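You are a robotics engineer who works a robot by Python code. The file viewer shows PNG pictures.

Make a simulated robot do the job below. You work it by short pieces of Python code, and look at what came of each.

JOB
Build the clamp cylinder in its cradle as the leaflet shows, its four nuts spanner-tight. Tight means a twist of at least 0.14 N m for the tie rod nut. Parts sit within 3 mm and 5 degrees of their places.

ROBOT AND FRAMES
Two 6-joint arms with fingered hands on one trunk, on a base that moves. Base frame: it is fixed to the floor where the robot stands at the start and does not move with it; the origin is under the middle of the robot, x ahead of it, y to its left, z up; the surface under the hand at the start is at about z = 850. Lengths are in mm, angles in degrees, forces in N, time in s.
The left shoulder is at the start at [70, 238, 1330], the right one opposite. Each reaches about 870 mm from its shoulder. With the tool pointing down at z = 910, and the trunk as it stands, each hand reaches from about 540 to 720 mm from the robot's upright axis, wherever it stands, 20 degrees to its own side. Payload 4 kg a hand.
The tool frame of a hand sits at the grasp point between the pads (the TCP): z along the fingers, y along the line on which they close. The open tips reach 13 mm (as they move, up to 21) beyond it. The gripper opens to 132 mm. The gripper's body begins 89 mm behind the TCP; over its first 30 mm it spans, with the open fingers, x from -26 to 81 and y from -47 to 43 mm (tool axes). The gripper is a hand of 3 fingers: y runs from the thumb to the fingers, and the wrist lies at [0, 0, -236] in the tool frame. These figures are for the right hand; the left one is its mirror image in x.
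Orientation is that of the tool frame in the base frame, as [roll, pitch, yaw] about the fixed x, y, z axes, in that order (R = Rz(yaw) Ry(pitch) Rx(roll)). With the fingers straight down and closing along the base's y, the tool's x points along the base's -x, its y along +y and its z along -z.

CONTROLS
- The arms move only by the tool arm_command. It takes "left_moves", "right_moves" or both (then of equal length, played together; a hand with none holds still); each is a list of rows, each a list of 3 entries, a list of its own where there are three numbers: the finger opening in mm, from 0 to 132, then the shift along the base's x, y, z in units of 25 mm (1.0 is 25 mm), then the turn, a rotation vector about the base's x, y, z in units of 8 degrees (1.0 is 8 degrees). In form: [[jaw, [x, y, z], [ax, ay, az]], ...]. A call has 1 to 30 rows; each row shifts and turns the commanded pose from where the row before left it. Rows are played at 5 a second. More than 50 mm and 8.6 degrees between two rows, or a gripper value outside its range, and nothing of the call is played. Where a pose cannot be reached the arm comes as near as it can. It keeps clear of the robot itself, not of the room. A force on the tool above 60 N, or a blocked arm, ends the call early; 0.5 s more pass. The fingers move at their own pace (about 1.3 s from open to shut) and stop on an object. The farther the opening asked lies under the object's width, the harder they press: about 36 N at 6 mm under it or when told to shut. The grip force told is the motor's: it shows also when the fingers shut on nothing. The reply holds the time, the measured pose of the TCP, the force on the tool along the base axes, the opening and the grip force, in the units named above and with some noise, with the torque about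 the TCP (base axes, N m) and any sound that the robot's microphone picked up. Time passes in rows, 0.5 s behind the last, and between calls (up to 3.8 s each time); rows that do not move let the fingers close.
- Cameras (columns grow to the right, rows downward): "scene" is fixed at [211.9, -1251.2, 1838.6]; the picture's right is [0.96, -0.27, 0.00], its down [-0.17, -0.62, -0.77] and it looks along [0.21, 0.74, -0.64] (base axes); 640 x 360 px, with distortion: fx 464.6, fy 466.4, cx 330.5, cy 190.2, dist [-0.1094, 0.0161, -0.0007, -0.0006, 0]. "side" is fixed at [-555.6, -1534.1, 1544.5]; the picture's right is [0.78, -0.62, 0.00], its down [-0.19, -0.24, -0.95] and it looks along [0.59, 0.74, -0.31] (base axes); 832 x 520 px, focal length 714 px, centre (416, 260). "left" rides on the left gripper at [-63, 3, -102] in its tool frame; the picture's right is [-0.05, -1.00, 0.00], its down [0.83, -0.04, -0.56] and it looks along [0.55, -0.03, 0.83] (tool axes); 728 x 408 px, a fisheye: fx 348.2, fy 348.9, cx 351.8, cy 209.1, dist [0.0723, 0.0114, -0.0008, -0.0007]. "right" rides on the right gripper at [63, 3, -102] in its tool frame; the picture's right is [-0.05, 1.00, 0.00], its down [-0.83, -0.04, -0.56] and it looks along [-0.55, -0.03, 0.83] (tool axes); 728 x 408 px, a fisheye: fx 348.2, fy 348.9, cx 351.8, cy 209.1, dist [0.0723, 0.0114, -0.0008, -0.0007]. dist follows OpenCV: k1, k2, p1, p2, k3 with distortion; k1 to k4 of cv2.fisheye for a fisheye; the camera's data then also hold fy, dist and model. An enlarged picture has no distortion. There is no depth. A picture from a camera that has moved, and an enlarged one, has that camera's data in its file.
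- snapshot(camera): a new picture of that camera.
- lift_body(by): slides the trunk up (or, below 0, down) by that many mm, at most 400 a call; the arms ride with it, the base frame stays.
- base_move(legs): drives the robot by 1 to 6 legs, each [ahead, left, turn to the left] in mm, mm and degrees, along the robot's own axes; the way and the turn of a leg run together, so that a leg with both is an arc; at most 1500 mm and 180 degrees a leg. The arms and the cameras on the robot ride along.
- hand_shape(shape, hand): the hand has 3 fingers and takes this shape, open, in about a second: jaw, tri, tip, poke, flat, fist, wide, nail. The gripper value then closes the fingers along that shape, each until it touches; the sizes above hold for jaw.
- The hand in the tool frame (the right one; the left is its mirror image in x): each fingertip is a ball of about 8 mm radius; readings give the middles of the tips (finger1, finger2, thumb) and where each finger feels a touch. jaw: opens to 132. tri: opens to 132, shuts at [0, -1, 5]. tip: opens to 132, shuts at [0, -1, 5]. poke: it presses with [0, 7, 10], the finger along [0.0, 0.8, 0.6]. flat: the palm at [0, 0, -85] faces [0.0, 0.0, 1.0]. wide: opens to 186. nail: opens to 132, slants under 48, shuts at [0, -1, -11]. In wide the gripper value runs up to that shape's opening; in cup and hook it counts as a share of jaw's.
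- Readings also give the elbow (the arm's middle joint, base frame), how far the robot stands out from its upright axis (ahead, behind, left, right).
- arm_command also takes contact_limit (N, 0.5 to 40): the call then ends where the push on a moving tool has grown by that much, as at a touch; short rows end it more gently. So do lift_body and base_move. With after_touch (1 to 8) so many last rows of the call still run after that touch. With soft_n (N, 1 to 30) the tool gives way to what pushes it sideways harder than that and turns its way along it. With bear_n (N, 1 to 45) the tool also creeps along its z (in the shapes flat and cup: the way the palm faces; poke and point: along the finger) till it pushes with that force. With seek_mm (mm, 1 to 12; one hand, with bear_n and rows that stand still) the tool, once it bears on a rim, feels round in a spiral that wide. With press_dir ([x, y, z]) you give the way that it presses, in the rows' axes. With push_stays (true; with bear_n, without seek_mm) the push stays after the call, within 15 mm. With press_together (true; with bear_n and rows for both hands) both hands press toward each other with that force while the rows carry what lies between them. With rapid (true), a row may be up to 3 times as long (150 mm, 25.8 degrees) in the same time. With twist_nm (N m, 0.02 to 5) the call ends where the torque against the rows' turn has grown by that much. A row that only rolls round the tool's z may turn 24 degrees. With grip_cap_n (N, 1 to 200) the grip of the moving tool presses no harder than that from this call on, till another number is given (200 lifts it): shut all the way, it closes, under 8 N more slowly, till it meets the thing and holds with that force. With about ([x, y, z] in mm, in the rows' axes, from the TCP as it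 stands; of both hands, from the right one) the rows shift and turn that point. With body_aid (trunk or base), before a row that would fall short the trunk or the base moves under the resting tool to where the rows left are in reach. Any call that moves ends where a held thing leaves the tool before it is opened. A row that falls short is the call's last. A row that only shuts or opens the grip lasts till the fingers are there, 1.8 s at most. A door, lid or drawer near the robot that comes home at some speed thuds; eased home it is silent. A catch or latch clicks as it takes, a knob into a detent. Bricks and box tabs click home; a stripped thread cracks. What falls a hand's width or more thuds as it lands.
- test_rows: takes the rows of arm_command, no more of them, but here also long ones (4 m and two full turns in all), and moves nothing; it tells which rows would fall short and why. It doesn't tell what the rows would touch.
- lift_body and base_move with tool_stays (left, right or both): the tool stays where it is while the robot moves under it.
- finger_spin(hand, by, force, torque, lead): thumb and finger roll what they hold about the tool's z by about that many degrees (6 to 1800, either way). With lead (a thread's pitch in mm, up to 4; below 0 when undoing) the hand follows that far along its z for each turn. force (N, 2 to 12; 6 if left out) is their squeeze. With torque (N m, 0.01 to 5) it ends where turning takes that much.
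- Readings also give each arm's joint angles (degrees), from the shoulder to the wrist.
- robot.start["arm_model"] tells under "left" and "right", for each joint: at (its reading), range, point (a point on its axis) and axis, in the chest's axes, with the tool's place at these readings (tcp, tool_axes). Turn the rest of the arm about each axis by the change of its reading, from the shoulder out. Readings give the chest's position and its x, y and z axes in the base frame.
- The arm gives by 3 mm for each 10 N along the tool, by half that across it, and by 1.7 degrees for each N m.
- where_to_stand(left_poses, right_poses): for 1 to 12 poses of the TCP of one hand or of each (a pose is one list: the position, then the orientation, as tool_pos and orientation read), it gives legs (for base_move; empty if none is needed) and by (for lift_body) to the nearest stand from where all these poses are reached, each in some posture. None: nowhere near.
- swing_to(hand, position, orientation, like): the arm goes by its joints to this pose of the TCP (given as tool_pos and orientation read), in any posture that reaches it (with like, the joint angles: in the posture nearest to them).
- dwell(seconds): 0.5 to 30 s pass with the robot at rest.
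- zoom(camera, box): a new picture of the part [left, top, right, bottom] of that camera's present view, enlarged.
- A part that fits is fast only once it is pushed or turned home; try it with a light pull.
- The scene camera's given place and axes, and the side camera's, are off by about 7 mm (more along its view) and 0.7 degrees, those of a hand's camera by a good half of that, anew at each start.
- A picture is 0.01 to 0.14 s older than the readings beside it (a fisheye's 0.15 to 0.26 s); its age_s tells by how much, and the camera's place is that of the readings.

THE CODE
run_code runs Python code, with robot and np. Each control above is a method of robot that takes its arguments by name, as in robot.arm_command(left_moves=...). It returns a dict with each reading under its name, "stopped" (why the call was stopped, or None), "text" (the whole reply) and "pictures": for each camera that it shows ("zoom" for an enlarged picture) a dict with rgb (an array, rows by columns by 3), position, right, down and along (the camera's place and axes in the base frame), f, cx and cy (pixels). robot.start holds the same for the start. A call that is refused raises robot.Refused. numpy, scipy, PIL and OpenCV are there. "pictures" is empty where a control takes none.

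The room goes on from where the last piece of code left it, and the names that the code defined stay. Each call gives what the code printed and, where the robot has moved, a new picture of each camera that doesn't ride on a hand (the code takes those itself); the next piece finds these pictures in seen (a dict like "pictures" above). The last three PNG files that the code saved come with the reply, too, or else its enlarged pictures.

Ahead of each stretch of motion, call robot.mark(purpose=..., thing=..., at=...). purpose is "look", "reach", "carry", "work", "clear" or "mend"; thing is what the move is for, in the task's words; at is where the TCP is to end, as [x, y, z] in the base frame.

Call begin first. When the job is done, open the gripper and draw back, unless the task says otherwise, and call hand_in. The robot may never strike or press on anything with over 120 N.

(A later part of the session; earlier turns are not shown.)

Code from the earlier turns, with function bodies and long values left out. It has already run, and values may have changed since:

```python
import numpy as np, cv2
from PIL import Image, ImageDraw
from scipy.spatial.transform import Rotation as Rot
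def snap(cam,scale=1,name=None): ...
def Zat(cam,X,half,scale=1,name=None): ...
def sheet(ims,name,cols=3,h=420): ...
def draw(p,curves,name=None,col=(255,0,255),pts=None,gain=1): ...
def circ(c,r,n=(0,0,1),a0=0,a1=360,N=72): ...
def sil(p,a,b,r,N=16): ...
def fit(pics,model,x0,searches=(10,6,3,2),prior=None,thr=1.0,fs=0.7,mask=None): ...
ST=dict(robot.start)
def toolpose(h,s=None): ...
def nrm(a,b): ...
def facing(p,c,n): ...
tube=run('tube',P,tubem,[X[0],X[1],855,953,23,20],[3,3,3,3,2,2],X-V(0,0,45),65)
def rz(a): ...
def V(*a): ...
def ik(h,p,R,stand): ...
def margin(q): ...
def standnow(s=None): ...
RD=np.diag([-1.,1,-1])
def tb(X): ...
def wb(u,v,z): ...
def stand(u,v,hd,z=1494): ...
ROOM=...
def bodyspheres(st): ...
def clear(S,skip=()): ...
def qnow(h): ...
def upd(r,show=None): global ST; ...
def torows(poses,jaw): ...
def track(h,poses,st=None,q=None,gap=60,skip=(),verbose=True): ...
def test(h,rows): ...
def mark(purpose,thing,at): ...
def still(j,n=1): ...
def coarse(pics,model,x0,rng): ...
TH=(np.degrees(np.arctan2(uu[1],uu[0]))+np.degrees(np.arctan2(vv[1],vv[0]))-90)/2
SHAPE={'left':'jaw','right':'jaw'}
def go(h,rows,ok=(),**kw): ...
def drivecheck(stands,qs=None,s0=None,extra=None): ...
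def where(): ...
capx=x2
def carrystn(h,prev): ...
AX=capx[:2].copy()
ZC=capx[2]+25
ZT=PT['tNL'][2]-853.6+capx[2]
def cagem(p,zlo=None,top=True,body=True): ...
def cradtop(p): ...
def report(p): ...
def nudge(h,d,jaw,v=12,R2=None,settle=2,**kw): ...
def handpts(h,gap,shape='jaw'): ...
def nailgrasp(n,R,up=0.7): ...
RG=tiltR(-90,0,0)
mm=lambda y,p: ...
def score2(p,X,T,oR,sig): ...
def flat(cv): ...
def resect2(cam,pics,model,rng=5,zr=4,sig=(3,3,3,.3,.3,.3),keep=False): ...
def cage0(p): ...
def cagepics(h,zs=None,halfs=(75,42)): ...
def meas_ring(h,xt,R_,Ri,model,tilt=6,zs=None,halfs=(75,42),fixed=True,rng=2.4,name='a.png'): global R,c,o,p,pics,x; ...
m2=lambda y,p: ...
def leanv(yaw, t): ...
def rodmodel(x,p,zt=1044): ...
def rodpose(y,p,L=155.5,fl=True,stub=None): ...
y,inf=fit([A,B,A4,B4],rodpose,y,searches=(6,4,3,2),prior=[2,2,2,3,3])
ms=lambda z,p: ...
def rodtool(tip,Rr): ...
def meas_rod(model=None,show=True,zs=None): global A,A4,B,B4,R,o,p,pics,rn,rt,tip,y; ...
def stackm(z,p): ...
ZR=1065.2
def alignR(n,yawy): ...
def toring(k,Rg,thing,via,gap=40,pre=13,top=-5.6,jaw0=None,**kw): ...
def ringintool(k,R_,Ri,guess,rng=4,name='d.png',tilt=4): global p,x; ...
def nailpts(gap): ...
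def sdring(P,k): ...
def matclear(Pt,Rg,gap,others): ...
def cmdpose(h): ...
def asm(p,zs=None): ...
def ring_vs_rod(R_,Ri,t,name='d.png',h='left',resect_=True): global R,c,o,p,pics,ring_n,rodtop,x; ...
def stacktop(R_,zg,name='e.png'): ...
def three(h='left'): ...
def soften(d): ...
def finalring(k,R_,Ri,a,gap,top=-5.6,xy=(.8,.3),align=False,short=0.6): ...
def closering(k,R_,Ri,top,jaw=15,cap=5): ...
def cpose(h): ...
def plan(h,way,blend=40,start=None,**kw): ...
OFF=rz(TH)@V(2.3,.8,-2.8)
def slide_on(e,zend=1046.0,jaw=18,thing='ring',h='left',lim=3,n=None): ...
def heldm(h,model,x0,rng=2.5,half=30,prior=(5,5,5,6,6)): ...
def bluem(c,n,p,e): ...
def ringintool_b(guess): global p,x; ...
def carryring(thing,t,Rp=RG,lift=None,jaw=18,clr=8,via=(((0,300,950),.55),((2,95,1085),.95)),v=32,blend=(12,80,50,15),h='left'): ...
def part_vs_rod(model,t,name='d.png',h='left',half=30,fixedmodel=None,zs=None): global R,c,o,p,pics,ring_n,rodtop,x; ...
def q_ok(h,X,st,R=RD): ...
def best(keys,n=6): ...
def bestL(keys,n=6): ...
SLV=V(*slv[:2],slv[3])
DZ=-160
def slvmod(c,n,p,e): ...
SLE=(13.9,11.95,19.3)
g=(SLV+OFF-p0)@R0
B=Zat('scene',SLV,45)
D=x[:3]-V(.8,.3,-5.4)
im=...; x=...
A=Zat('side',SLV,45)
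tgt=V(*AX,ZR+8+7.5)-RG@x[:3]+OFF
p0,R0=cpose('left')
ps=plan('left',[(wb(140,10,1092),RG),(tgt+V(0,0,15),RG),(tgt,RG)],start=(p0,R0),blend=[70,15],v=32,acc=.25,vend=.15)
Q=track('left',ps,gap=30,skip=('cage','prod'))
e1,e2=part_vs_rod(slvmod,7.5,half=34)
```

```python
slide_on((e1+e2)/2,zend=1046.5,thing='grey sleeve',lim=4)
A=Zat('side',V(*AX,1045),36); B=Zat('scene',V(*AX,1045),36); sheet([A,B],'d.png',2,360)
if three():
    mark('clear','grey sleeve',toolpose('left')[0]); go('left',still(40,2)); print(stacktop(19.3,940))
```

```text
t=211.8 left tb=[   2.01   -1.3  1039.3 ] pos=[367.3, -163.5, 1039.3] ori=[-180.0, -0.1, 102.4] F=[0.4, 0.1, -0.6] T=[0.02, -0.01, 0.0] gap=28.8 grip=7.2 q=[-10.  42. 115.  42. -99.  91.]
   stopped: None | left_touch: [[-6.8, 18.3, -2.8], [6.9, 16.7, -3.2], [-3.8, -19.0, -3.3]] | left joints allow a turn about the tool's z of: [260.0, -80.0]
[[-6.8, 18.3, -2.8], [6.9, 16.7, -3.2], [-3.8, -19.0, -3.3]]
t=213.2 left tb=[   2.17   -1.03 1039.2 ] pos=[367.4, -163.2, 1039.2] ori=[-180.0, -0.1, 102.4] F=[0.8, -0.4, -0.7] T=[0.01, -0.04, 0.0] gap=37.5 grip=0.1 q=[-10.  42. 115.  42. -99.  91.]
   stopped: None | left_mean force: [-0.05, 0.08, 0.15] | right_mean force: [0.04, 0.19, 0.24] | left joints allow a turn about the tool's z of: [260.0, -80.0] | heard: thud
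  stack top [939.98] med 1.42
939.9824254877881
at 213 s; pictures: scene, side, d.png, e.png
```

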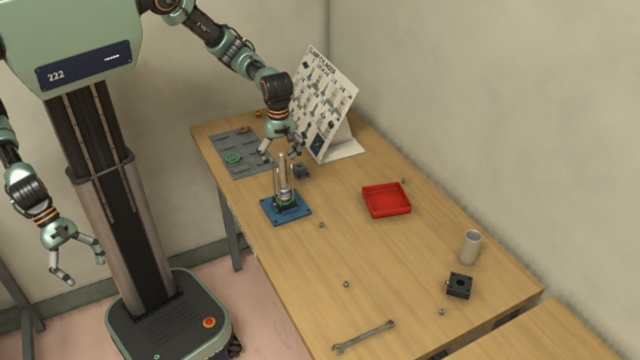

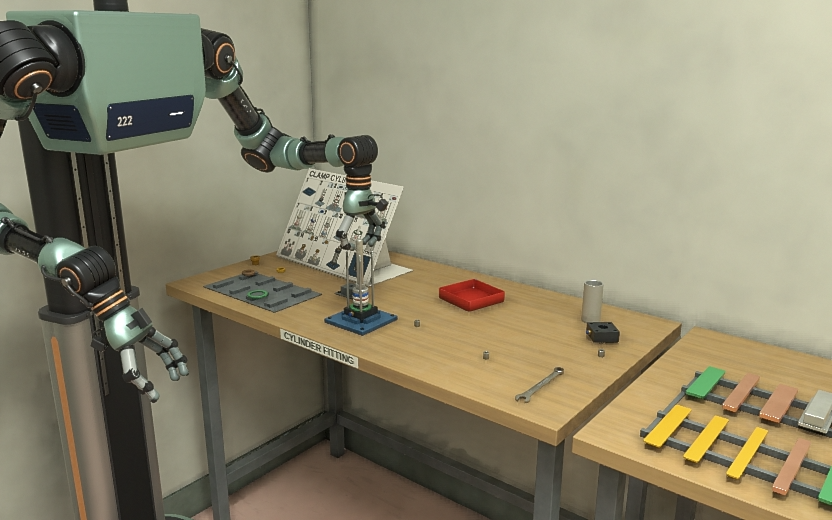

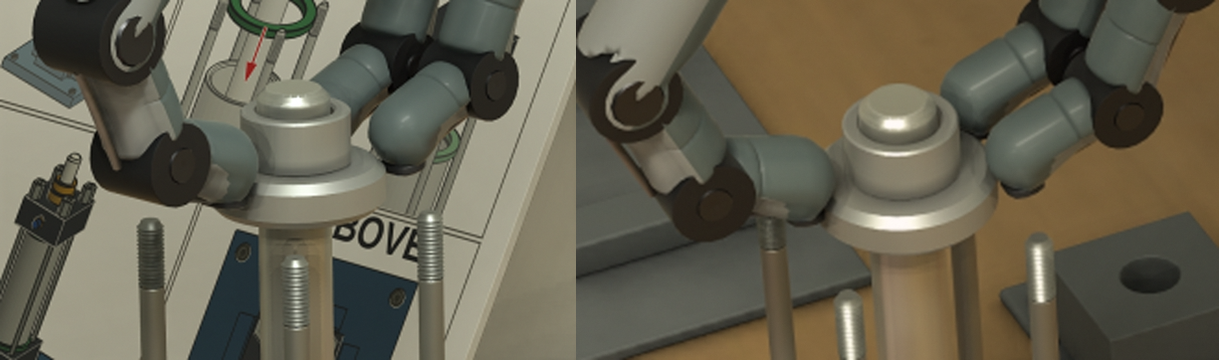

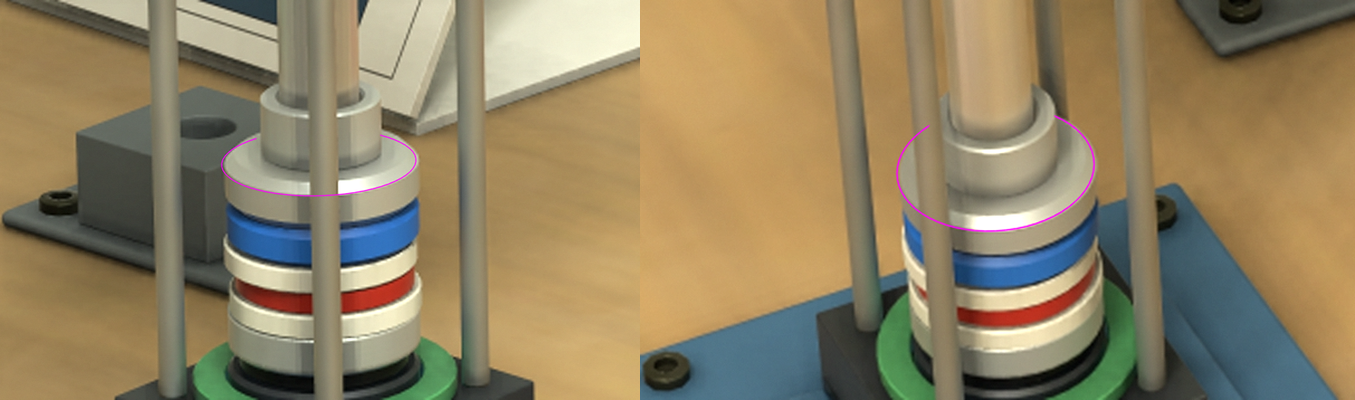

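```python
TUB=V(*tube[:2],tube[3]); print(tb(TUB))
for s_ in((-500,280,-75),(-510,290,-77),(-520,310,-78),(-530,320,-80),(-500,300,-78),(-540,330,-80)):
    st=stand(*s_,1492); print(s_,[np.round(ik('left',wb(*X),RG,st)[0]).tolist() for X in((2,1,1168),(2,1,978),(-65,318,862))])
for s_ in((-360,-120,-75),(-340,-150,-75),(-330,-120,-72),(-340,-100,-70),(-320,-160,-75)):
    st=stand(*s_,1492); so=[ik('left',wb(*X),RG,st) for X in((367,-440,940),(367,-440,1000),(300,-400,1170))]
    print(s_,[np.round(a[0]).tolist() if a else None for a in so],clear(bodyspheres(st),skip=('leaflet',)))
```

```text
[ 368.76 -438.71  952.67]
(-500, 280, -75) [[3.0, 58.0, 117.0, 62.0, -107.0, 98.0], [-3.0, 34.0, 97.0, 34.0, -92.0, 79.0], [-59.0, 45.0, 104.0, 33.0, -42.0, 90.0]]
(-510, 290, -77) [[-0.0, 66.0, 115.0, 68.0, -100.0, 100.0], [-4.0, 38.0, 95.0, 37.0, -90.0, 80.0], [-60.0, 47.0, 103.0, 34.0, -40.0, 92.0]]
(-520, 310, -78) [[4.0, 62.0, 111.0, 65.0, -103.0, 97.0], [-1.0, 37.0, 91.0, 37.0, -90.0, 79.0], [-58.0, 47.0, 102.0, 37.0, -41.0, 92.0]]
(-530, 320, -80) [[0.0, 69.0, 109.0, 70.0, -97.0, 98.0], [-1.0, 41.0, 89.0, 41.0, -88.0, 79.0], [-59.0, 49.0, 101.0, 38.0, -39.0, 93.0]]
(-500, 300, -78) [[1.0, 64.0, 115.0, 67.0, -101.0, 101.0], [-4.0, 37.0, 96.0, 37.0, -91.0, 81.0], [-60.0, 45.0, 104.0, 32.0, -41.0, 93.0]]
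(-540, 330, -80) [[4.0, 64.0, 105.0, 66.0, -101.0, 94.0], [2.0, 40.0, 86.0, 40.0, -88.0, 77.0], [-57.0, 50.0, 100.0, 41.0, -39.0, 92.0]]
(-360, -120, -75) [None, [40.0, 39.0, 31.0, 29.0, -79.0, 42.0], [13.0, 63.0, 87.0, 62.0, -102.0, 72.0]] (166, 'table/column')
(-340, -150, -75) [[31.0, 38.0, 33.0, 33.0, -73.0, 42.0], [24.0, 43.0, 51.0, 39.0, -84.0, 49.0], [-7.0, 82.0, 96.0, 81.0, -84.0, 81.0]] (146, 'table/column')
(-330, -120, -72) [None, [35.0, 35.0, 43.0, 28.0, -84.0, 47.0], [18.0, 53.0, 91.0, 54.0, -109.0, 73.0]] (144, 'table/column')
(-340, -100, -70) [None, [51.0, 30.0, 19.0, 19.0, -75.0, 41.0], [28.0, 43.0, 84.0, 41.0, -114.0, 65.0]] (159, 'table/column')
(-320, -160, -75) [[21.0, 39.0, 46.0, 37.0, -77.0, 48.0], [17.0, 45.0, 61.0, 43.0, -85.0, 55.0], None] (126, 'table/column')
at 213 s; pictures: none, as the robot has not moved
```

```python
S3=stand(-320,-160,-75,1492)
p0,R0=cpose('left'); up=p0+V(0,0,60); qup=ik('left',up,RG,standnow())[0]; SHAPE['left']='jaw'
legs=drivecheck([S3],{'left':qup,'right':qnow('right')})
mark('clear','grey sleeve',up)
go('left',torows(plan('left',[(up,RG)],start=(p0,R0),v=28,acc=.45),40))
Pg=TUB+V(0,0,-10)-RG@V(0,.7,5)+OFF; mark('reach','tube',Pg)
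upd(robot.hand_shape(shape='jaw',hand='left'),['left'])
upd(robot.base_move(legs=legs),['left']); print(where())
p0,R0=cpose('left'); ps=plan('left',[(Pg+V(0,0,85),RG),(Pg+V(0,0,32),RG)],start=(p0,R0),blend=40,v=36,acc=.3,vend=.2); Q=track('left',ps,gap=66,skip=('tube',)); test('left',torows(ps,66))
```

```text
legs [[432.3, 31.4, -0.5]] {'left': (25, 'prod/finger'), 'right': (212, 'bench3/upper'), 'body': (126, 'table/column')}
t=215.0 left tb=[   5.71   -1.71 1098.1 ] pos=[371.0, -163.1, 1098.1] ori=[-180.0, -0.2, 102.8] F=[0.6, -0.4, 0.3] T=[0.03, -0.01, -0.02] gap=37.5 grip=0.0 q=[  -8.   52.  121.   52. -101.   99.]
   stopped: None | left joints allow a turn about the tool's z of: [270.0, -70.0]
t=215.9 left tb=[   5.8    -1.73 1098.2 ] pos=[371.1, -163.1, 1098.2] ori=[179.9, -0.2, 102.8] F=[0.1, 1.1, 0.5] T=[0.02, 0.0, -0.01] gap=129.7 grip=0.1 q=[  -8.   52.  121.   52. -101.   99.]
t=219.1 left tb=[ 141.82 -405.46 1096.1 ] pos=[591.3, -527.8, 1096.1] ori=[180.0, -0.1, 102.1] F=[-0.6, -0.1, -0.3] T=[0.01, -0.02, -0.02] gap=131.5 grip=0.0 q=[  -8.   52.  121.   52. -101.   99.]
[-325.24 -145.77 1492.2   -75.  ]
  12 rows; q min [  -7.   41.   50.   38. -102.   50.] max [ 23.  53. 120.  54. -82.  98.] end [ 23.  41.  50.  38. -82.  50.] margin 12.8 max step 9.9 clear (67, 'wallB/finger')
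  test: every row is in reach
left fingertips at the last pose, as now bent (base frame): [[896.0, -506.0, 971.0], [891.0, -483.0, 970.0], [747.0, -527.0, 972.0]]
at 219 s; pictures: scene, side
```

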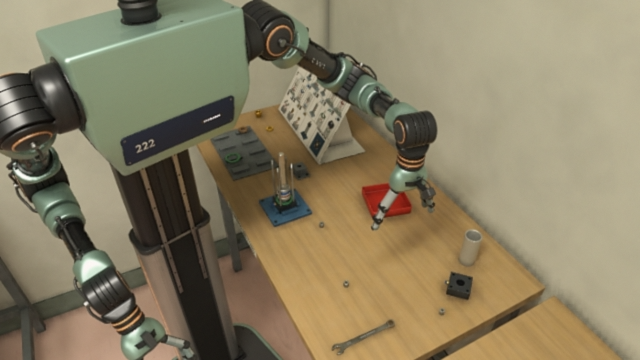

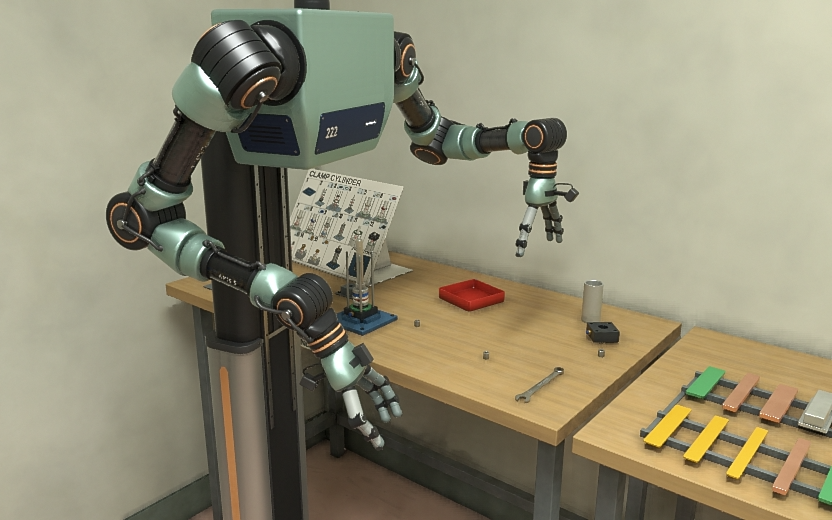

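```python
go('left',torows(ps,66)+still(66,4))
TL_=99.0
def tubemod(c,n,p,e):
    a=facing(p,c,n)
    return [circ(c-n*.5,23.4,n,N=60),circ(c-n*.8,19.85,n,a+105,a+255,N=30)]+sil(p,c-n*3,c-n*(TL_-3),23.4,24)+[circ(c-n*(TL_-.5),23.4,n,a-50,a+50,N=24)]
p0,R0=toolpose('left'); g=(TUB+OFF-p0)@R0; print(g)
x,p,im=heldm('left',tubemod,V(*g,0,0),rng=7,half=50,prior=(5,5,5,1,1))
A=Zat('side',TUB,45); sheet([im,A,snap('left')],'d.png',3,440)
```

```text
t=222.7 left tb=[ 369.93 -439.15  974.2 ] pos=[821.3, -511.3, 974.2] ori=[180.0, 0.0, 102.6] F=[-0.1, 0.0, 0.3] T=[-0.01, -0.01, 0.01] gap=66.6 grip=0.1 q=[ 21.  42.  52.  39. -82.  51.]
   stopped: None | left_mean force: [0.01, -0.1, 0.15] | right_mean force: [-0.07, -0.02, 0.04] | left joints allow a turn about the tool's z of: [220.0, -120.0]
[ 1.24  1.12 24.33]
  held (tool) [-0.5   1.07 23.9   0.17  0.18] med 0.38
at 223 s; pictures: scene, side, d.png
```

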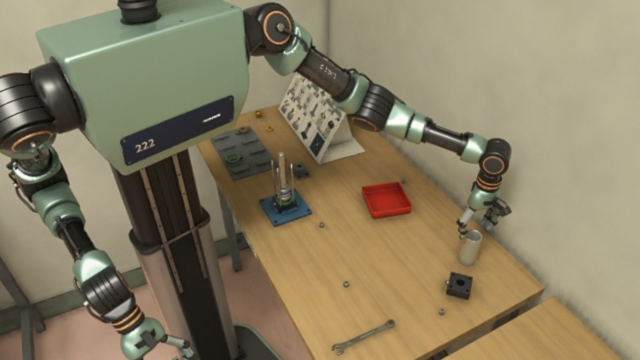

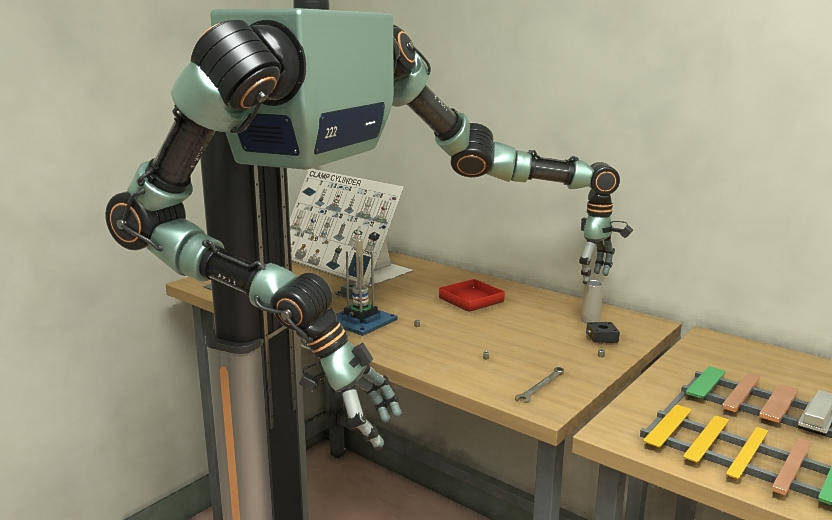

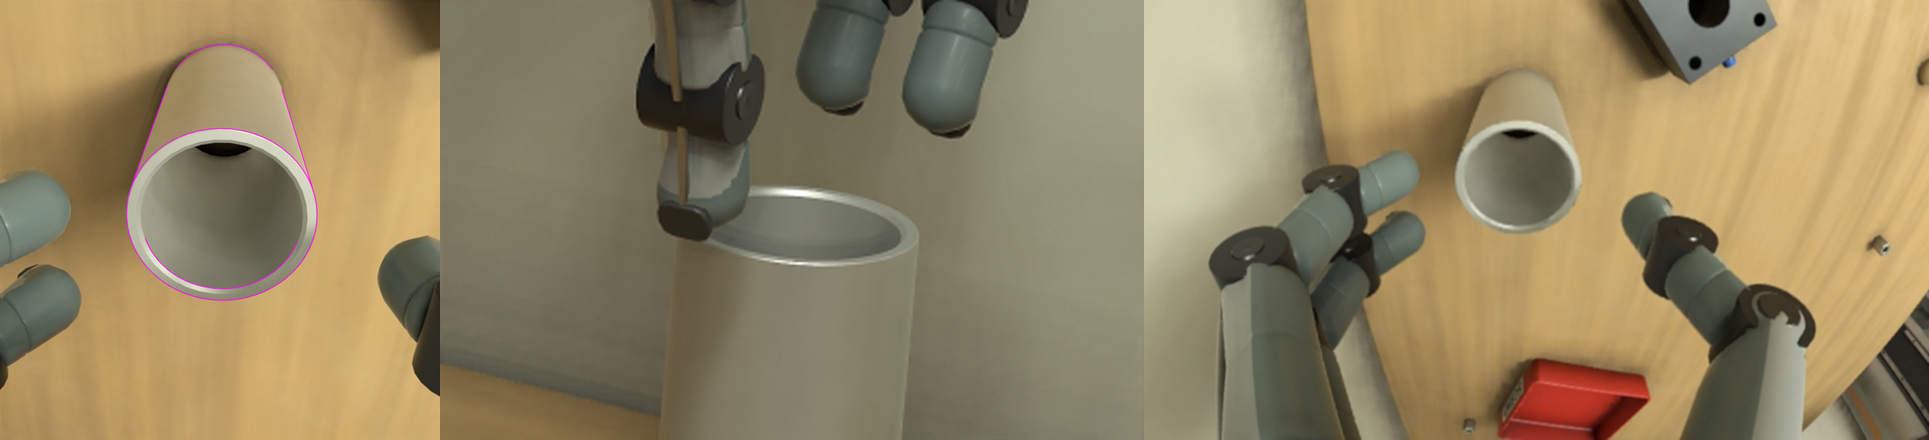

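```python
p0,R0=cpose('left'); D=x[:3]-V(0,.7,-5); D[:2]*=.8; D[2]-=.8
ps=plan('left',[(p0+R0@D,R0)],start=(p0,R0),v=10,acc=.4,vend=.25)
go('left',torows(ps,[62,58,56])+still(56,3))
x,p,im=heldm('left',tubemod,V(0,.7,-5,0,0),rng=2.5,half=44,prior=(5,5,5,1,1))
if abs(x[0])<1.3 and abs(x[1]-.7)<1.6 and abs(x[2]+5)<1.5:
    go('left',still(30,3),grip_cap_n=7); print(ST['left_touch'],ST['left_fingertips']); x,p,im=heldm('left',tubemod,x,rng=2.5,half=44)
A=Zat('side',TUB,45); sheet([im,A],'d.png',3,400)
```

```text
t=224.6 left tb=[ 371.52 -437.55  949.3 ] pos=[822.5, -509.4, 949.3] ori=[180.0, 0.0, 102.6] F=[-0.2, 0.6, -0.9] T=[-0.01, 0.02, -0.01] gap=56.3 grip=0.1 q=[ 23.  40.  45.  37. -78.  48.]
   stopped: None | left_mean force: [0.02, 0.03, 0.07] | right_mean force: [-0.18, 0.04, -0.04] | left joints allow a turn about the tool's z of: [220.0, -120.0]
  held (tool) [-1.83  0.77 -2.25  0.13  0.05] med 0.36
at 225 s; pictures: scene, side, d.png
```

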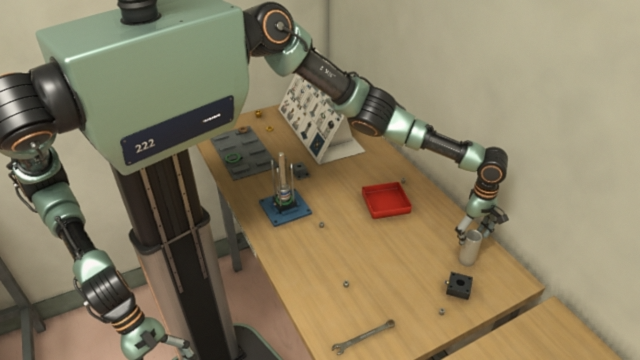

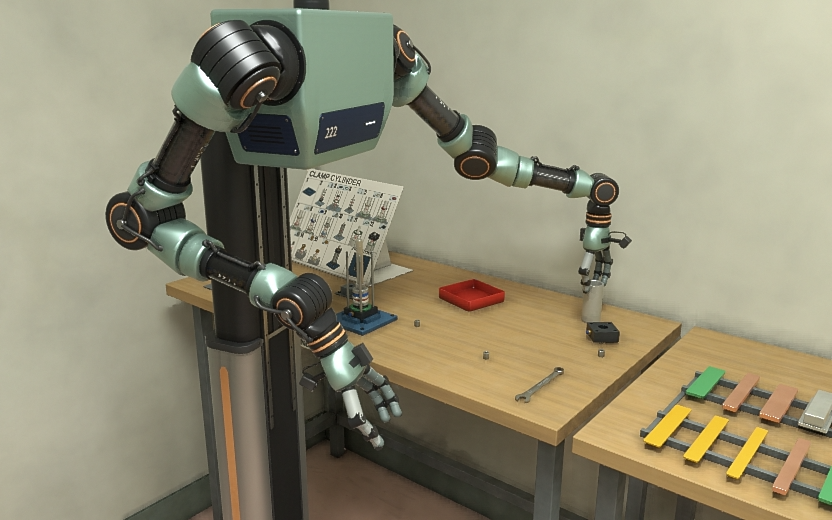

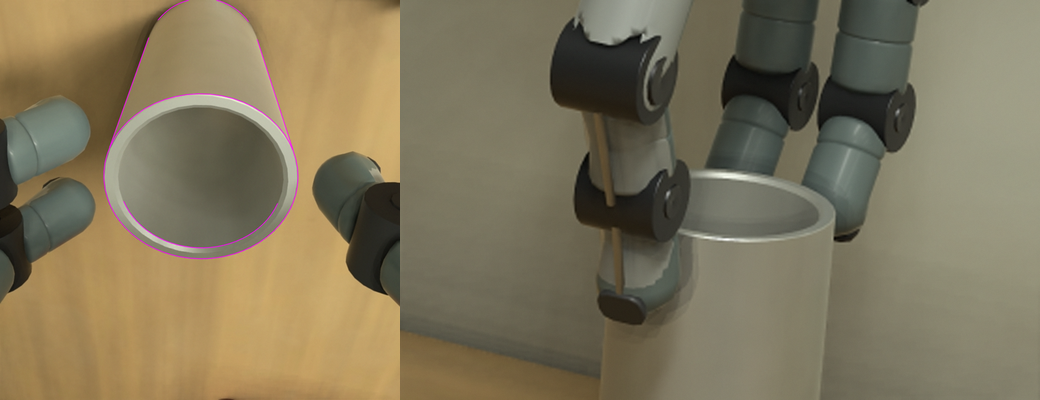

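```python
R0=toolpose('left')[1]; nudge('left',R0@V(-1.5,0,2.4),52,v=3,settle=3)
x,p,im=heldm('left',tubemod,V(0,.7,-5,0,0),rng=2.5,half=44,prior=(5,5,5,1,1))
if abs(x[0])<1.4 and abs(x[1]-.7)<1.8 and abs(x[2]+5)<2:
    go('left',still(30,3),grip_cap_n=7); print(ST['left_touch'],ST['left_fingertips']); x,p,im=heldm('left',tubemod,x,rng=2.5,half=44)
A=Zat('side',TUB,45); sheet([im,A],'d.png',3,400)
```

```text
t=226.0 left tb=[ 371.77 -440.58  947.5 ] pos=[823.4, -512.3, 947.5] ori=[180.0, 0.0, 102.6] F=[-0.6, 0.4, -0.4] T=[0.0, 0.0, 0.0] gap=52.5 grip=0.0 q=[ 24.  39.  44.  36. -77.  48.]
   stopped: None | left_mean force: [-0.34, -0.27, 0.22] | right_mean force: [0.01, 0.14, 0.06] | left joints allow a turn about the tool's z of: [220.0, -120.0]
  held (tool) [ 0.23  0.46 -3.1   0.15  0.13] med 0.39
t=227.3 left tb=[ 371.81 -440.38  947.5 ] pos=[823.4, -512.1, 947.5] ori=[180.0, 0.0, 102.6] F=[0.5, 0.3, 0.4] T=[0.01, -0.04, 0.01] gap=40.2 grip=7.3 q=[ 24.  39.  44.  36. -77.  48.]
   stopped: None | left_mean force: [0.07, 0.23, 0.2] | left_touch: [[-9.7, 22.2, 5.4], [9.1, 22.9, 4.7], [1.2, -22.1, 4.5]] | right_mean force: [-0.08, 0.04, 0.19] | left joints allow a turn about the tool's z of: [220.0, -120.0]
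[[-9.7, 22.2, 5.4], [9.1, 22.9, 4.7], [1.2, -22.1, 4.5]] [[-12.2, 28.4, 5.1], [12.2, 28.6, 5.9], [0.7, -28.0, 3.5]]
  held (tool) [ 0.15  0.55 -2.98  0.25  0.16] med 0.36
at 227 s; pictures: scene, side, d.png
```

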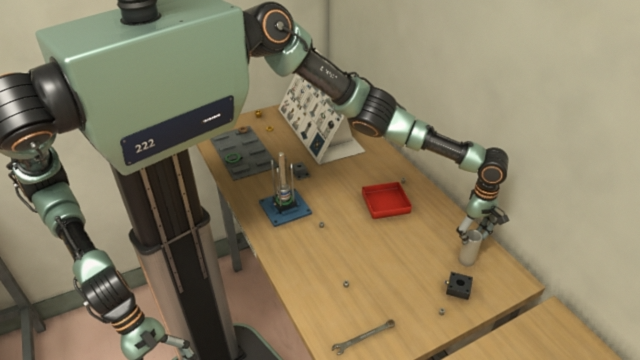

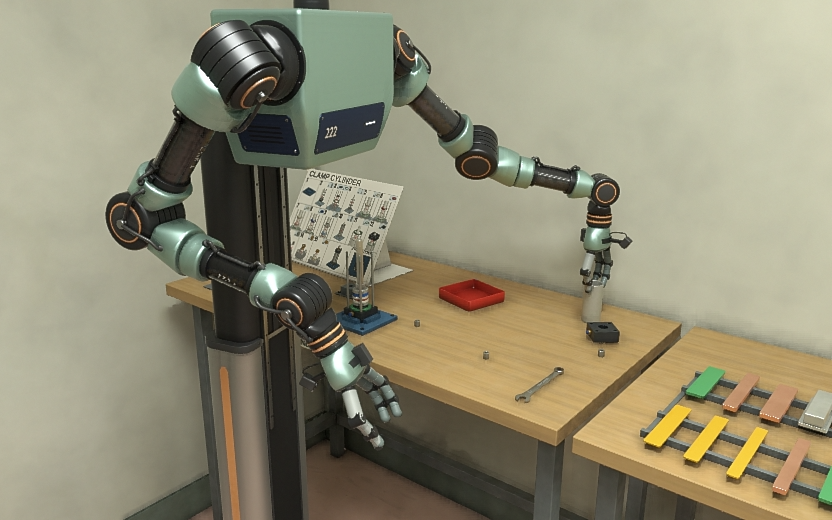

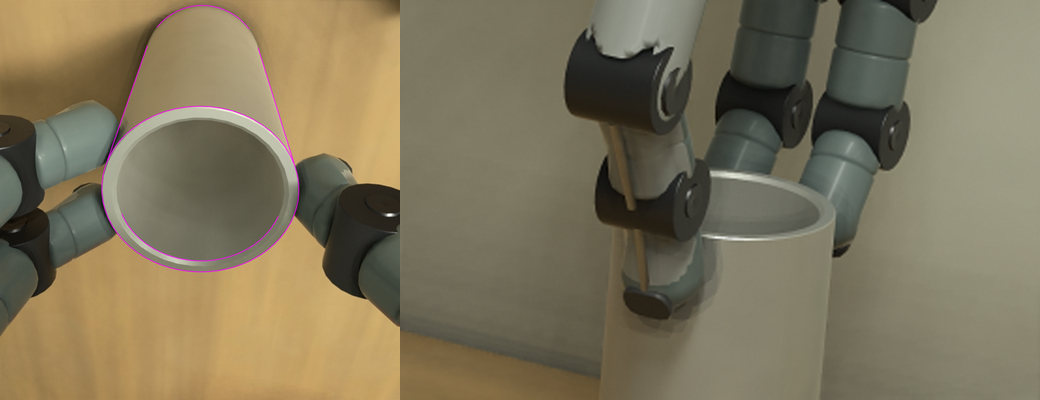

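```python
ROOM.pop('tube'); S4=stand(-520,305,-77,1492); sn=standnow()
def ride(X,sa,sb):
    "where a point that rides with the robot at X for stand sa is for stand sb"
    return V(sb[0],sb[1],0)+rz(sb[2]-sa[2])@(X-V(sa[0],sa[1],0))
Ztop=ZR+10+TL_-3+OFF[2]
Pd=ride(wb(20,-75,Ztop),S4,sn); print(tb(Pd))
p0,R0=cpose('left'); ps=plan('left',[(p0+V(0,0,60),R0),(Pd,R0)],start=(p0,R0),blend=40,v=30,acc=.25); Q=track('left',ps,gap=41); test('left',torows(ps,30))
legs=drivecheck([S4],{'left':Q[-1],'right':qnow('right')})
assert min(margin(q) for q in Q)>3
mark('carry','tube',V(*AX,991))
go('left',still(30,1)+torows(ps,30)+still(30,2),grip_cap_n=13); print(ST['left_touch'])
x,p,im=heldm('left',tubemod,x,rng=2.5,half=44); Image.fromarray(im).resize((400,400)).save('d.png')
```

```text
[ 227.67 -506.74 1168.4 ]
  13 rows; q min [  18.   38.   41.   35. -118.   46.] max [ 27.  45.  94.  42. -76.  78.] end [  25.   38.   94.   39. -118.   78.] margin -2.9 max step 7.1 clear (68, 'wallB/finger')
  test: left hand would fall short: row 12 (row 12: joint 5 at its end (1 is at the shoulder); short by 6.0 mm and 0.0 degrees; another posture of the arm reaches the last pose; with body_aid the robot looks for a place from which the rows are in reach)
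left fingertips at the last pose, as now bent (base frame): [[728.0, -613.0, 1163.0], [722.0, -590.0, 1163.0], [669.0, -614.0, 1164.0]]
  legs [[-484.5, -79.9, -2.0]] {'left': (112, 'prod/finger'), 'right': (159, 'bench3/upper'), 'body': (118, 'wallL/base')}
Traceback (most recent call last):
  File "code159", line 9, in <module>
    assert min(margin(q) for q in Q)>3
           ^^^^^^^^^^^^^^^^^^^^^^^^^^^
AssertionError
at 227 s; pictures: scene, side
```

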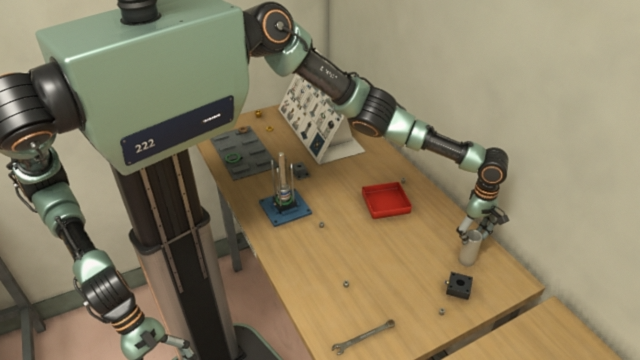

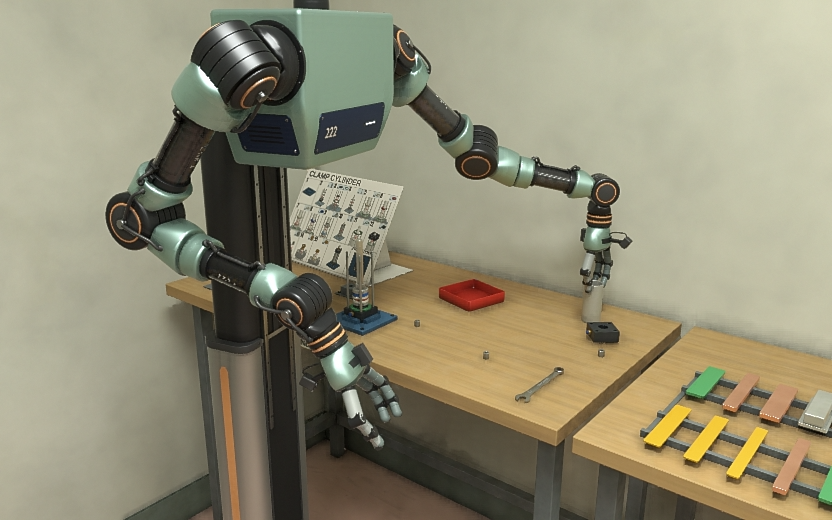

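```python
s0=(0,0,0,1492)
print('    ',*[f'{L:9d}' for L in range(140,321,20)])
for A_ in range(260,561,30):
    row=[]
    for L in range(140,321,20):
        so=ik('left',V(67.6+A_,237.6+L,1168),RD,s0); row.append(f'{so[0][1]:3.0f}/{so[0][4]:5.0f}' if so else '    -    ')
    print(A_,*row)
def rel(X,st): return rz(-st[2])@(X-V(st[0],st[1],0))-V(67.6,237.6,0)
print(rel(V(*AX,0),S4))
```

```text
140       160       180       200       220       240       260       280       300       320
260     -         -         -         -         -         -         -         -         -         -    
290  68/  -98     -         -         -         -         -         -         -         -         -    
320  52/ -112  59/ -106  66/ -100  74/  -92  85/  -81     -         -         -         -         -    
350  42/ -119  48/ -115  52/ -111  57/ -108  61/ -104  65/ -101  68/  -98  70/  -95  72/  -93  73/  -93
380  36/ -123  40/ -120  44/ -117  47/ -114  51/ -112  53/ -110  56/ -107  58/ -106  59/ -104  60/ -103
410  30/ -124  34/ -122  37/ -120  40/ -118  43/ -116  46/ -114  48/ -112  49/ -110  51/ -109  52/ -108
440  26/ -123  29/ -122  32/ -120  35/ -118  37/ -117  40/ -115  42/ -114  43/ -112  44/ -111  46/ -109
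470  23/ -122  26/ -120  28/ -119  31/ -117  33/ -116  35/ -115  37/ -113  38/ -112  39/ -110  40/ -108
500  20/ -119  23/ -118  25/ -116  27/ -115  29/ -114  31/ -112  33/ -111  34/ -109  35/ -107  36/ -105
530  18/ -115  20/ -114  22/ -113  24/ -112  26/ -110  28/ -108  29/ -107  30/ -104  31/ -102  32/  -98
560  16/ -110  18/ -109  20/ -108  22/ -106  23/ -104  25/ -102  26/  -99  27/  -95     -         -    
[346.01 200.6    0.  ]
at 227 s; pictures: none, as the robot has not moved
```

```python
def standfor(X,A_,L,hd,h='left',z=1492):
    s=1 if h=='left' else -1; b=X-rz(hd+TH)@V(67.6+A_,s*(237.6+L),0); return (b[0],b[1],hd+TH,z)
S4=standfor(V(*AX,0),365,250,-77); print(tb(V(S4[0],S4[1],0)),np.round(ik('left',wb(-65,318,862),RG,S4)[0]))
Pd=V(sn[0],sn[1],Ztop)+rz(sn[2])@V(67.6+395,237.6+290,0)
p0,R0=cpose('left'); ps=plan('left',[(p0+V(0,0,60),R0),(Pd,R0)],start=(p0,R0),blend=40,v=30,acc=.25); Q=track('left',ps,gap=41); test('left',torows(ps,30))
legs=drivecheck([S4],{'left':Q[-1],'right':qnow('right')})
assert min(margin(q) for q in Q)>3
mark('carry','tube',V(*AX,991))
go('left',still(30,1)+torows(ps,30)+still(30,2),grip_cap_n=13); print(ST['left_touch'])
x,p,im=heldm('left',tubemod,x,rng=2.5,half=44); Image.fromarray(im).resize((400,400)).save('d.png')
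```

```text
[-572.4   312.39    0.  ] [-55.  53.  95.  48. -38.  84.]
  11 rows; q min [  17.   38.   41.   35. -108.   46.] max [ 27.  54.  88.  53. -76.  74.] end [  19.   54.   88.   53. -108.   74.] margin 7.1 max step 7.0 clear (68, 'wallB/finger')
  test: every row is in reach
left fingertips at the last pose, as now bent (base frame): [[791.0, -547.0, 1163.0], [786.0, -524.0, 1163.0], [733.0, -548.0, 1164.0]]
  legs [[-504.4, -129.0, -2.0]] {'left': (92, 'prod/finger'), 'right': (107, 'bench3/upper'), 'body': (111, 'wallL/base')}
t=230.2 left tb=[ 305.75 -455.13 1166.5 ] pos=[762.1, -540.8, 1166.5] ori=[179.9, 0.0, 102.6] F=[0.1, 0.0, -1.3] T=[0.0, -0.01, 0.0] gap=39.0 grip=12.9 q=[  17.   56.   90.   56. -107.   75.]
   stopped: None | left_mean force: [-0.53, 0.14, -1.48] | left_touch: [[-10.1, 21.8, 5.4], [8.8, 22.1, 5.1], [0.7, -21.3, 4.1]] | right_mean force: [0.06, -0.22, -0.09] | left joints allow a turn about the tool's z of: [240.0, -90.0]
[[-10.1, 21.8, 5.4], [8.8, 22.1, 5.1], [0.7, -21.3, 4.1]]
  held (tool) [ 0.05  0.83 -3.11  0.27  0.46] med 0.23
at 230 s; pictures: scene, side, d.png
```

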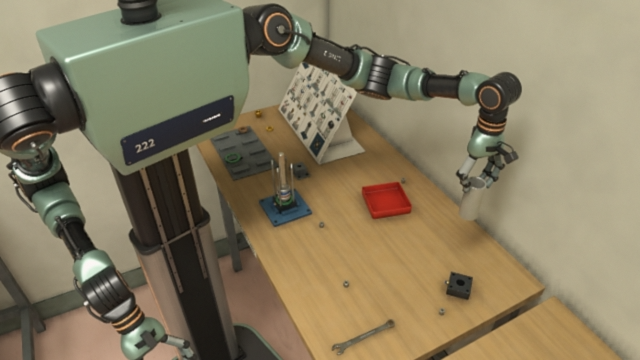

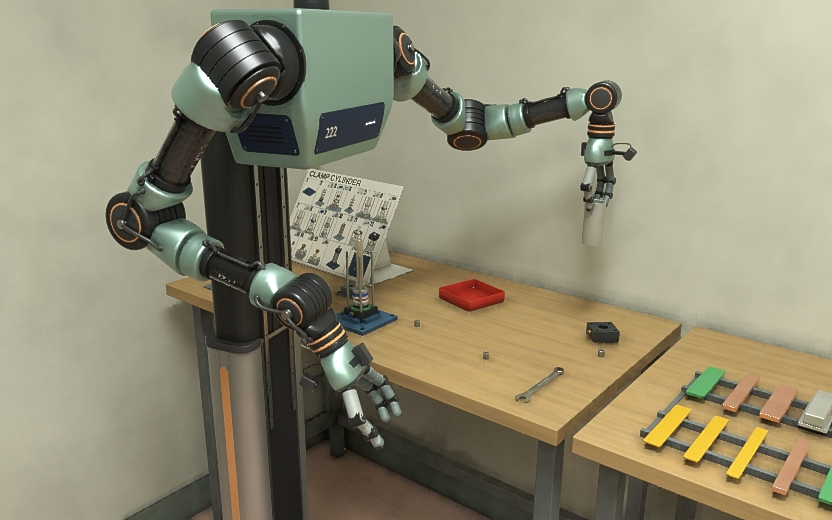

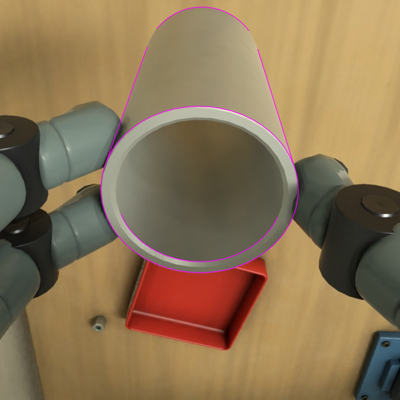

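```python
upd(robot.base_move(legs=legs),['left']); print(where(),rel(V(*AX,0),standnow()))
def tube_fixed(name='d.png',extra=(),hide=0):
    "tube by the two fixed cameras"
    global y
    p0,R0=toolpose('left'); c=p0-OFF+R0@x[:3]; n=-R0@nrm(x[3],x[4])
    P=[Zat(cam,c-n*50,72) for cam in('side','scene')]
    def m(y,q):
        t=y[:3]; n=nrm(y[3],y[4]); a=facing(q,t,n)
        return [circ(t-n*.5,23.4,n,a-100,a+100,N=30)]+sil(q,t-n*18,t-n*(TL_-3),23.4,40)+[circ(t-n*(TL_-.5),23.4,n,a-75,a+75,N=30)]
    y=coarse(P,m,V(*c,-np.degrees(n[1]),np.degrees(n[0])),{0:(7,.7),1:(7,.7),2:(3,1)}); y,inf=fit(P,m,y,searches=(5,4,3,2),prior=[3,3,3,1,1]); n=nrm(*y[3:])
    print('  fixed: top',tb(y[:3])-tb(V(*AX,0)),'bottom',tb(y[:3]-n*TL_)-tb(V(*AX,0)),'tilt',np.degrees(rz(-TH)@n)[:2],'med',round(inf['med'],2),'cmd-vision',rz(-TH)@(cmdpose('left')-(y[:3]-R0@x[:3])))
    sheet([draw(q,m(y,q)+cagem(q)) for q in P]+list(extra),name,3,400); return y
tube_fixed(extra=[snap('left')])
```

```text
t=233.8 left tb=[  49.02   -5.48 1167.7 ] pos=[414.1, -157.4, 1167.7] ori=[179.9, 0.0, 101.0] F=[-0.1, -0.4, -1.5] T=[0.01, -0.02, 0.01] gap=39.0 grip=12.8 q=[  17.   56.   90.   56. -107.   75.]
   stopped: None | left_touch: [[-10.0, 22.3, 5.1], [9.4, 21.4, 5.0], [1.1, -21.5, 3.6]]
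[-573.66  315.96 1492.5   -76.9 ] [369.57 249.69   0.  ]
  fixed: top [  48.12   -7.73 1171.58] bottom [  47.41   -7.67 1072.58] tilt [ 0.41 -0.03] med 0.31 cmd-vision [ 1.47  0.62 -2.35]
at 234 s; pictures: scene, side
```

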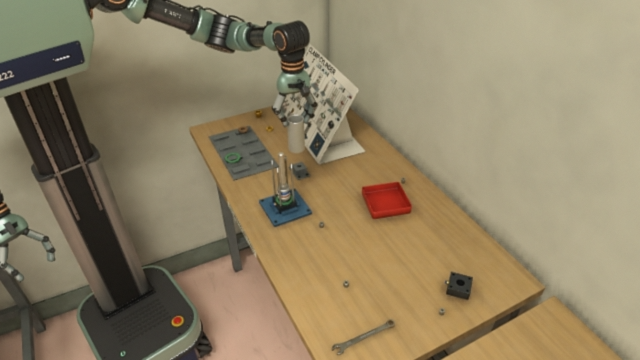

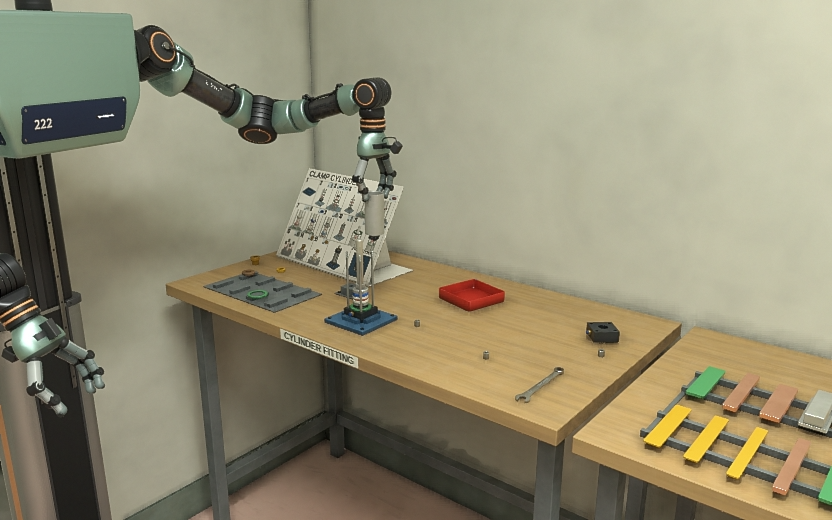

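```python
print(capx)
RC=rz(capx[5]-TH)@RG
p0,R0=cpose('left'); n=nrm(*y[3:]); Rt=Rot.align_vectors([V(0,0,1)],[n])[0].as_matrix()@rz(np.degrees(np.arctan2(RC[1,1],RC[0,1])-np.arctan2(R0[1,1],R0[0,1])))@R0
bt=x[:3]+nrm(x[3],x[4])*TL_; bot=y[:3]-n*TL_
def tubeto(z): return p0+R0@bt+(V(*AX,z)-bot)-Rt@bt
ps=plan('left',[(tubeto(1078),Rt),(tubeto(1046),Rt)],start=(p0,R0),blend=7,v=16,acc=.3,vend=.25); Q=track('left',ps,gap=41,skip=('cage','prod')); print(np.round([tb(a[0]+a[1]@bt-(p0+R0@bt)+bot) for a in ps]).tolist())
go('left',torows(ps,30)+still(30,3))
pprev=p; snap('left'); pics=cagepics('left',(ZT-40,ZC+30),(80,45)); resect2('left',pics,asm,rng=6,zr=6)
x,p,im=heldm('left',tubemod,x,rng=1.5,half=44); o,R=report(p); c=o+R@x[:3]; nn=-R@nrm(x[3],x[4]); print('  hand: top',tb(c)-tb(V(*AX,0)),'bottom',tb(c-nn*TL_)-tb(V(*AX,0)))
tube_fixed(extra=[draw(pics[0],asm(pics[0]))]);
```

```text
[ 364.95 -162.11  866.15    0.15    0.09   12.64]
  8 rows; q min [   9.   55.   89.   56. -106.   75.] max [  17.   58.  100.   60. -103.   86.] end [   9.   55.   99.   56. -103.   84.] margin 9.0 max step 3.6 clear (270, 'holder/finger')
[[47.0, -7.0, 1073.0], [43.0, -6.0, 1073.0], [35.0, -5.0, 1074.0], [22.0, -3.0, 1075.0], [8.0, -1.0, 1077.0], [0.0, 1.0, 1069.0], [0.0, 1.0, 1057.0], [0.0, 1.0, 1050.0], [0.0, 1.0, 1046.0]]
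t=236.1 left tb=[  -0.61   -0.62 1140.2 ] pos=[364.6, -163.4, 1140.2] ori=[179.5, 0.1, 102.6] F=[-0.2, -0.2, -1.1] T=[-0.01, -0.01, 0.01] gap=39.0 grip=12.6 q=[   9.   55.   99.   56. -104.   84.]
   stopped: None | left_mean force: [0.15, 0.04, -1.67] | left_touch: [[-10.3, 22.3, 5.0], [8.7, 22.5, 4.6], [0.1, -22.4, 4.1]] | right_mean force: [-0.09, 0.01, -0.28] | left joints allow a turn about the tool's z of: [250.0, -80.0]
  station [ 4.45  0.8  -2.71 -0.01 -0.03 -0.11] med 0.68
  held (tool) [-0.    0.82 -3.14  0.23  0.48] med 0.23
  tool by camera tb [  -0.79   -1.86 1141.61] [179.51   0.23  90.22] reading tb [  -0.61   -0.62 1140.2 ]
  hand: top [  -0.01   -2.41 1144.75] bottom [   0.45   -1.97 1045.75]
  fixed: top [   1.01   -1.81 1144.32] bottom [   0.76   -2.07 1045.32] tilt [0.14 0.15] med 0.3 cmd-vision [ 0.08  2.44 -1.12]
at 236 s; pictures: scene, side, d.png
```

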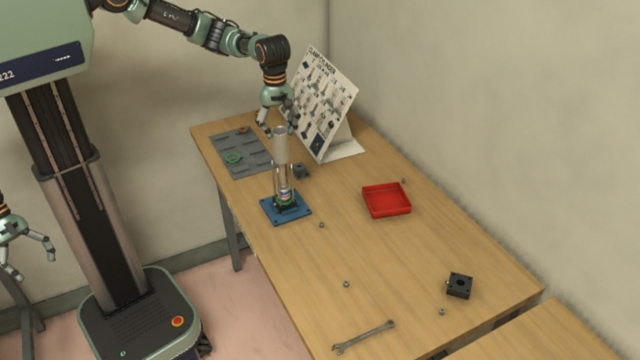

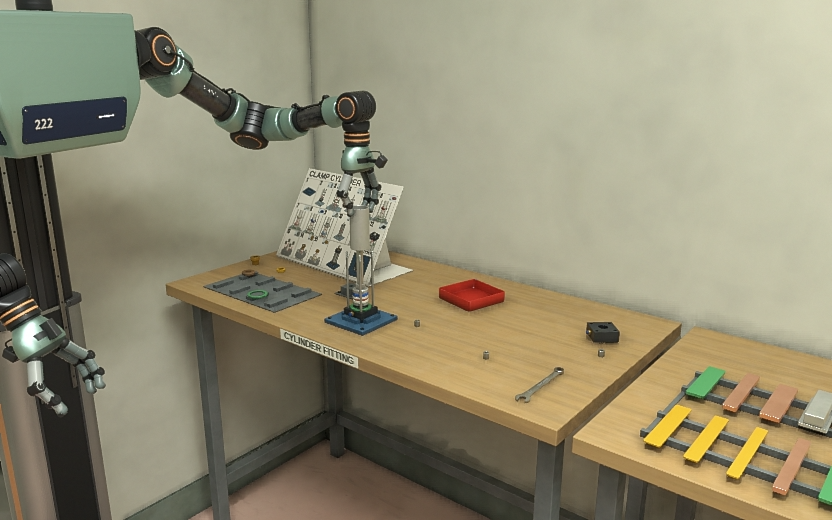

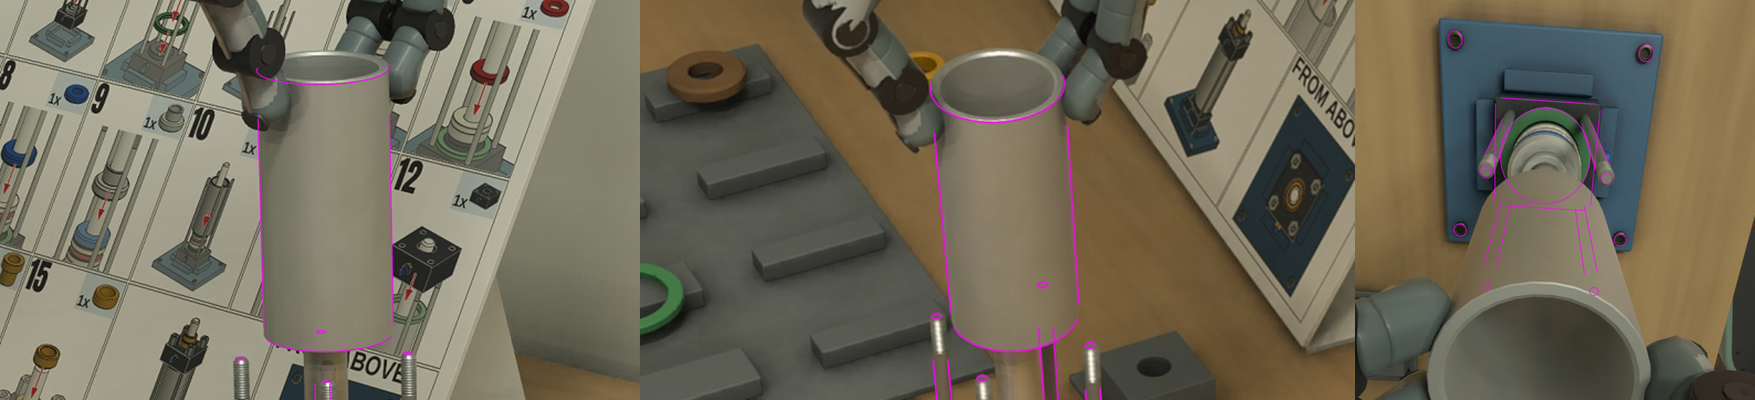

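```python
p0,R0=cpose('left'); d=rz(TH)@V(-.5,1.7,0)
ps=plan('left',[(p0+d+V(0,0,-5),R0),(p0+d+V(0,0,950-1045.5),R0)],start=(p0,R0),blend=2,v=16,acc=.25,vend=.2)
go('left',torows(ps,30)+still(30,3)); print(ST['left_touch'])
def tube_both():
    global p,x,o,R,pics
    pprev=p; snap('left'); carrystn('left',pprev); pics=cagepics('left',(ZT-40,ZC+30),(80,45)); resect2('left',pics,asm,rng=3.2,zr=2,keep=True)
    x,p,im=heldm('left',tubemod,x,rng=1.5,half=44); o,R=report(p); c=o+R@x[:3]; nn=-R@nrm(x[3],x[4]); print('  hand: top',tb(c)-tb(V(*AX,0)),'bottom',tb(c-nn*TL_)-tb(V(*AX,0)))
    tube_fixed(extra=[draw(pics[0],asm(pics[0]))])
tube_both()
```

```text
t=239.0 left tb=[   0.69    3.4  1044.3 ] pos=[365.0, -159.2, 1044.3] ori=[179.5, 0.0, 102.6] F=[0.2, 0.2, -1.2] T=[-0.02, -0.02, 0.02] gap=39.0 grip=13.4 q=[  5.  46.  91.  45. -96.  78.]
   stopped: None | left_mean force: [-0.18, 0.31, -1.2] | left_touch: [[-10.3, 22.3, 5.9], [8.9, 22.1, 5.3], [0.0, -21.9, 4.9]] | right_mean force: [0.02, -0.31, -0.27] | left joints allow a turn about the tool's z of: [250.0, -90.0]
[[-10.3, 22.3, 5.9], [8.9, 22.1, 5.3], [0.0, -21.9, 4.9]]
  station [ 4.57  0.21 -4.58 -0.02  0.01 -0.19] med 0.73
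  held (tool) [-0.01  0.81 -3.11  0.23  0.47] med 0.23
  tool by camera tb [  -2.51    2.34 1046.64] [179.43   0.11  90.19] reading tb [   0.69    3.4  1044.3 ]
  hand: top [  -1.74    1.77 1049.76] bottom [ -1.14   2.39 950.77]
  fixed: top [  -0.38    2.47 1048.74] bottom [ -1.03   2.05 949.75] tilt [0.38 0.24] med 0.53 cmd-vision [ 1.17 -0.09 -1.57]
at 239 s; pictures: scene, side, d.png
```

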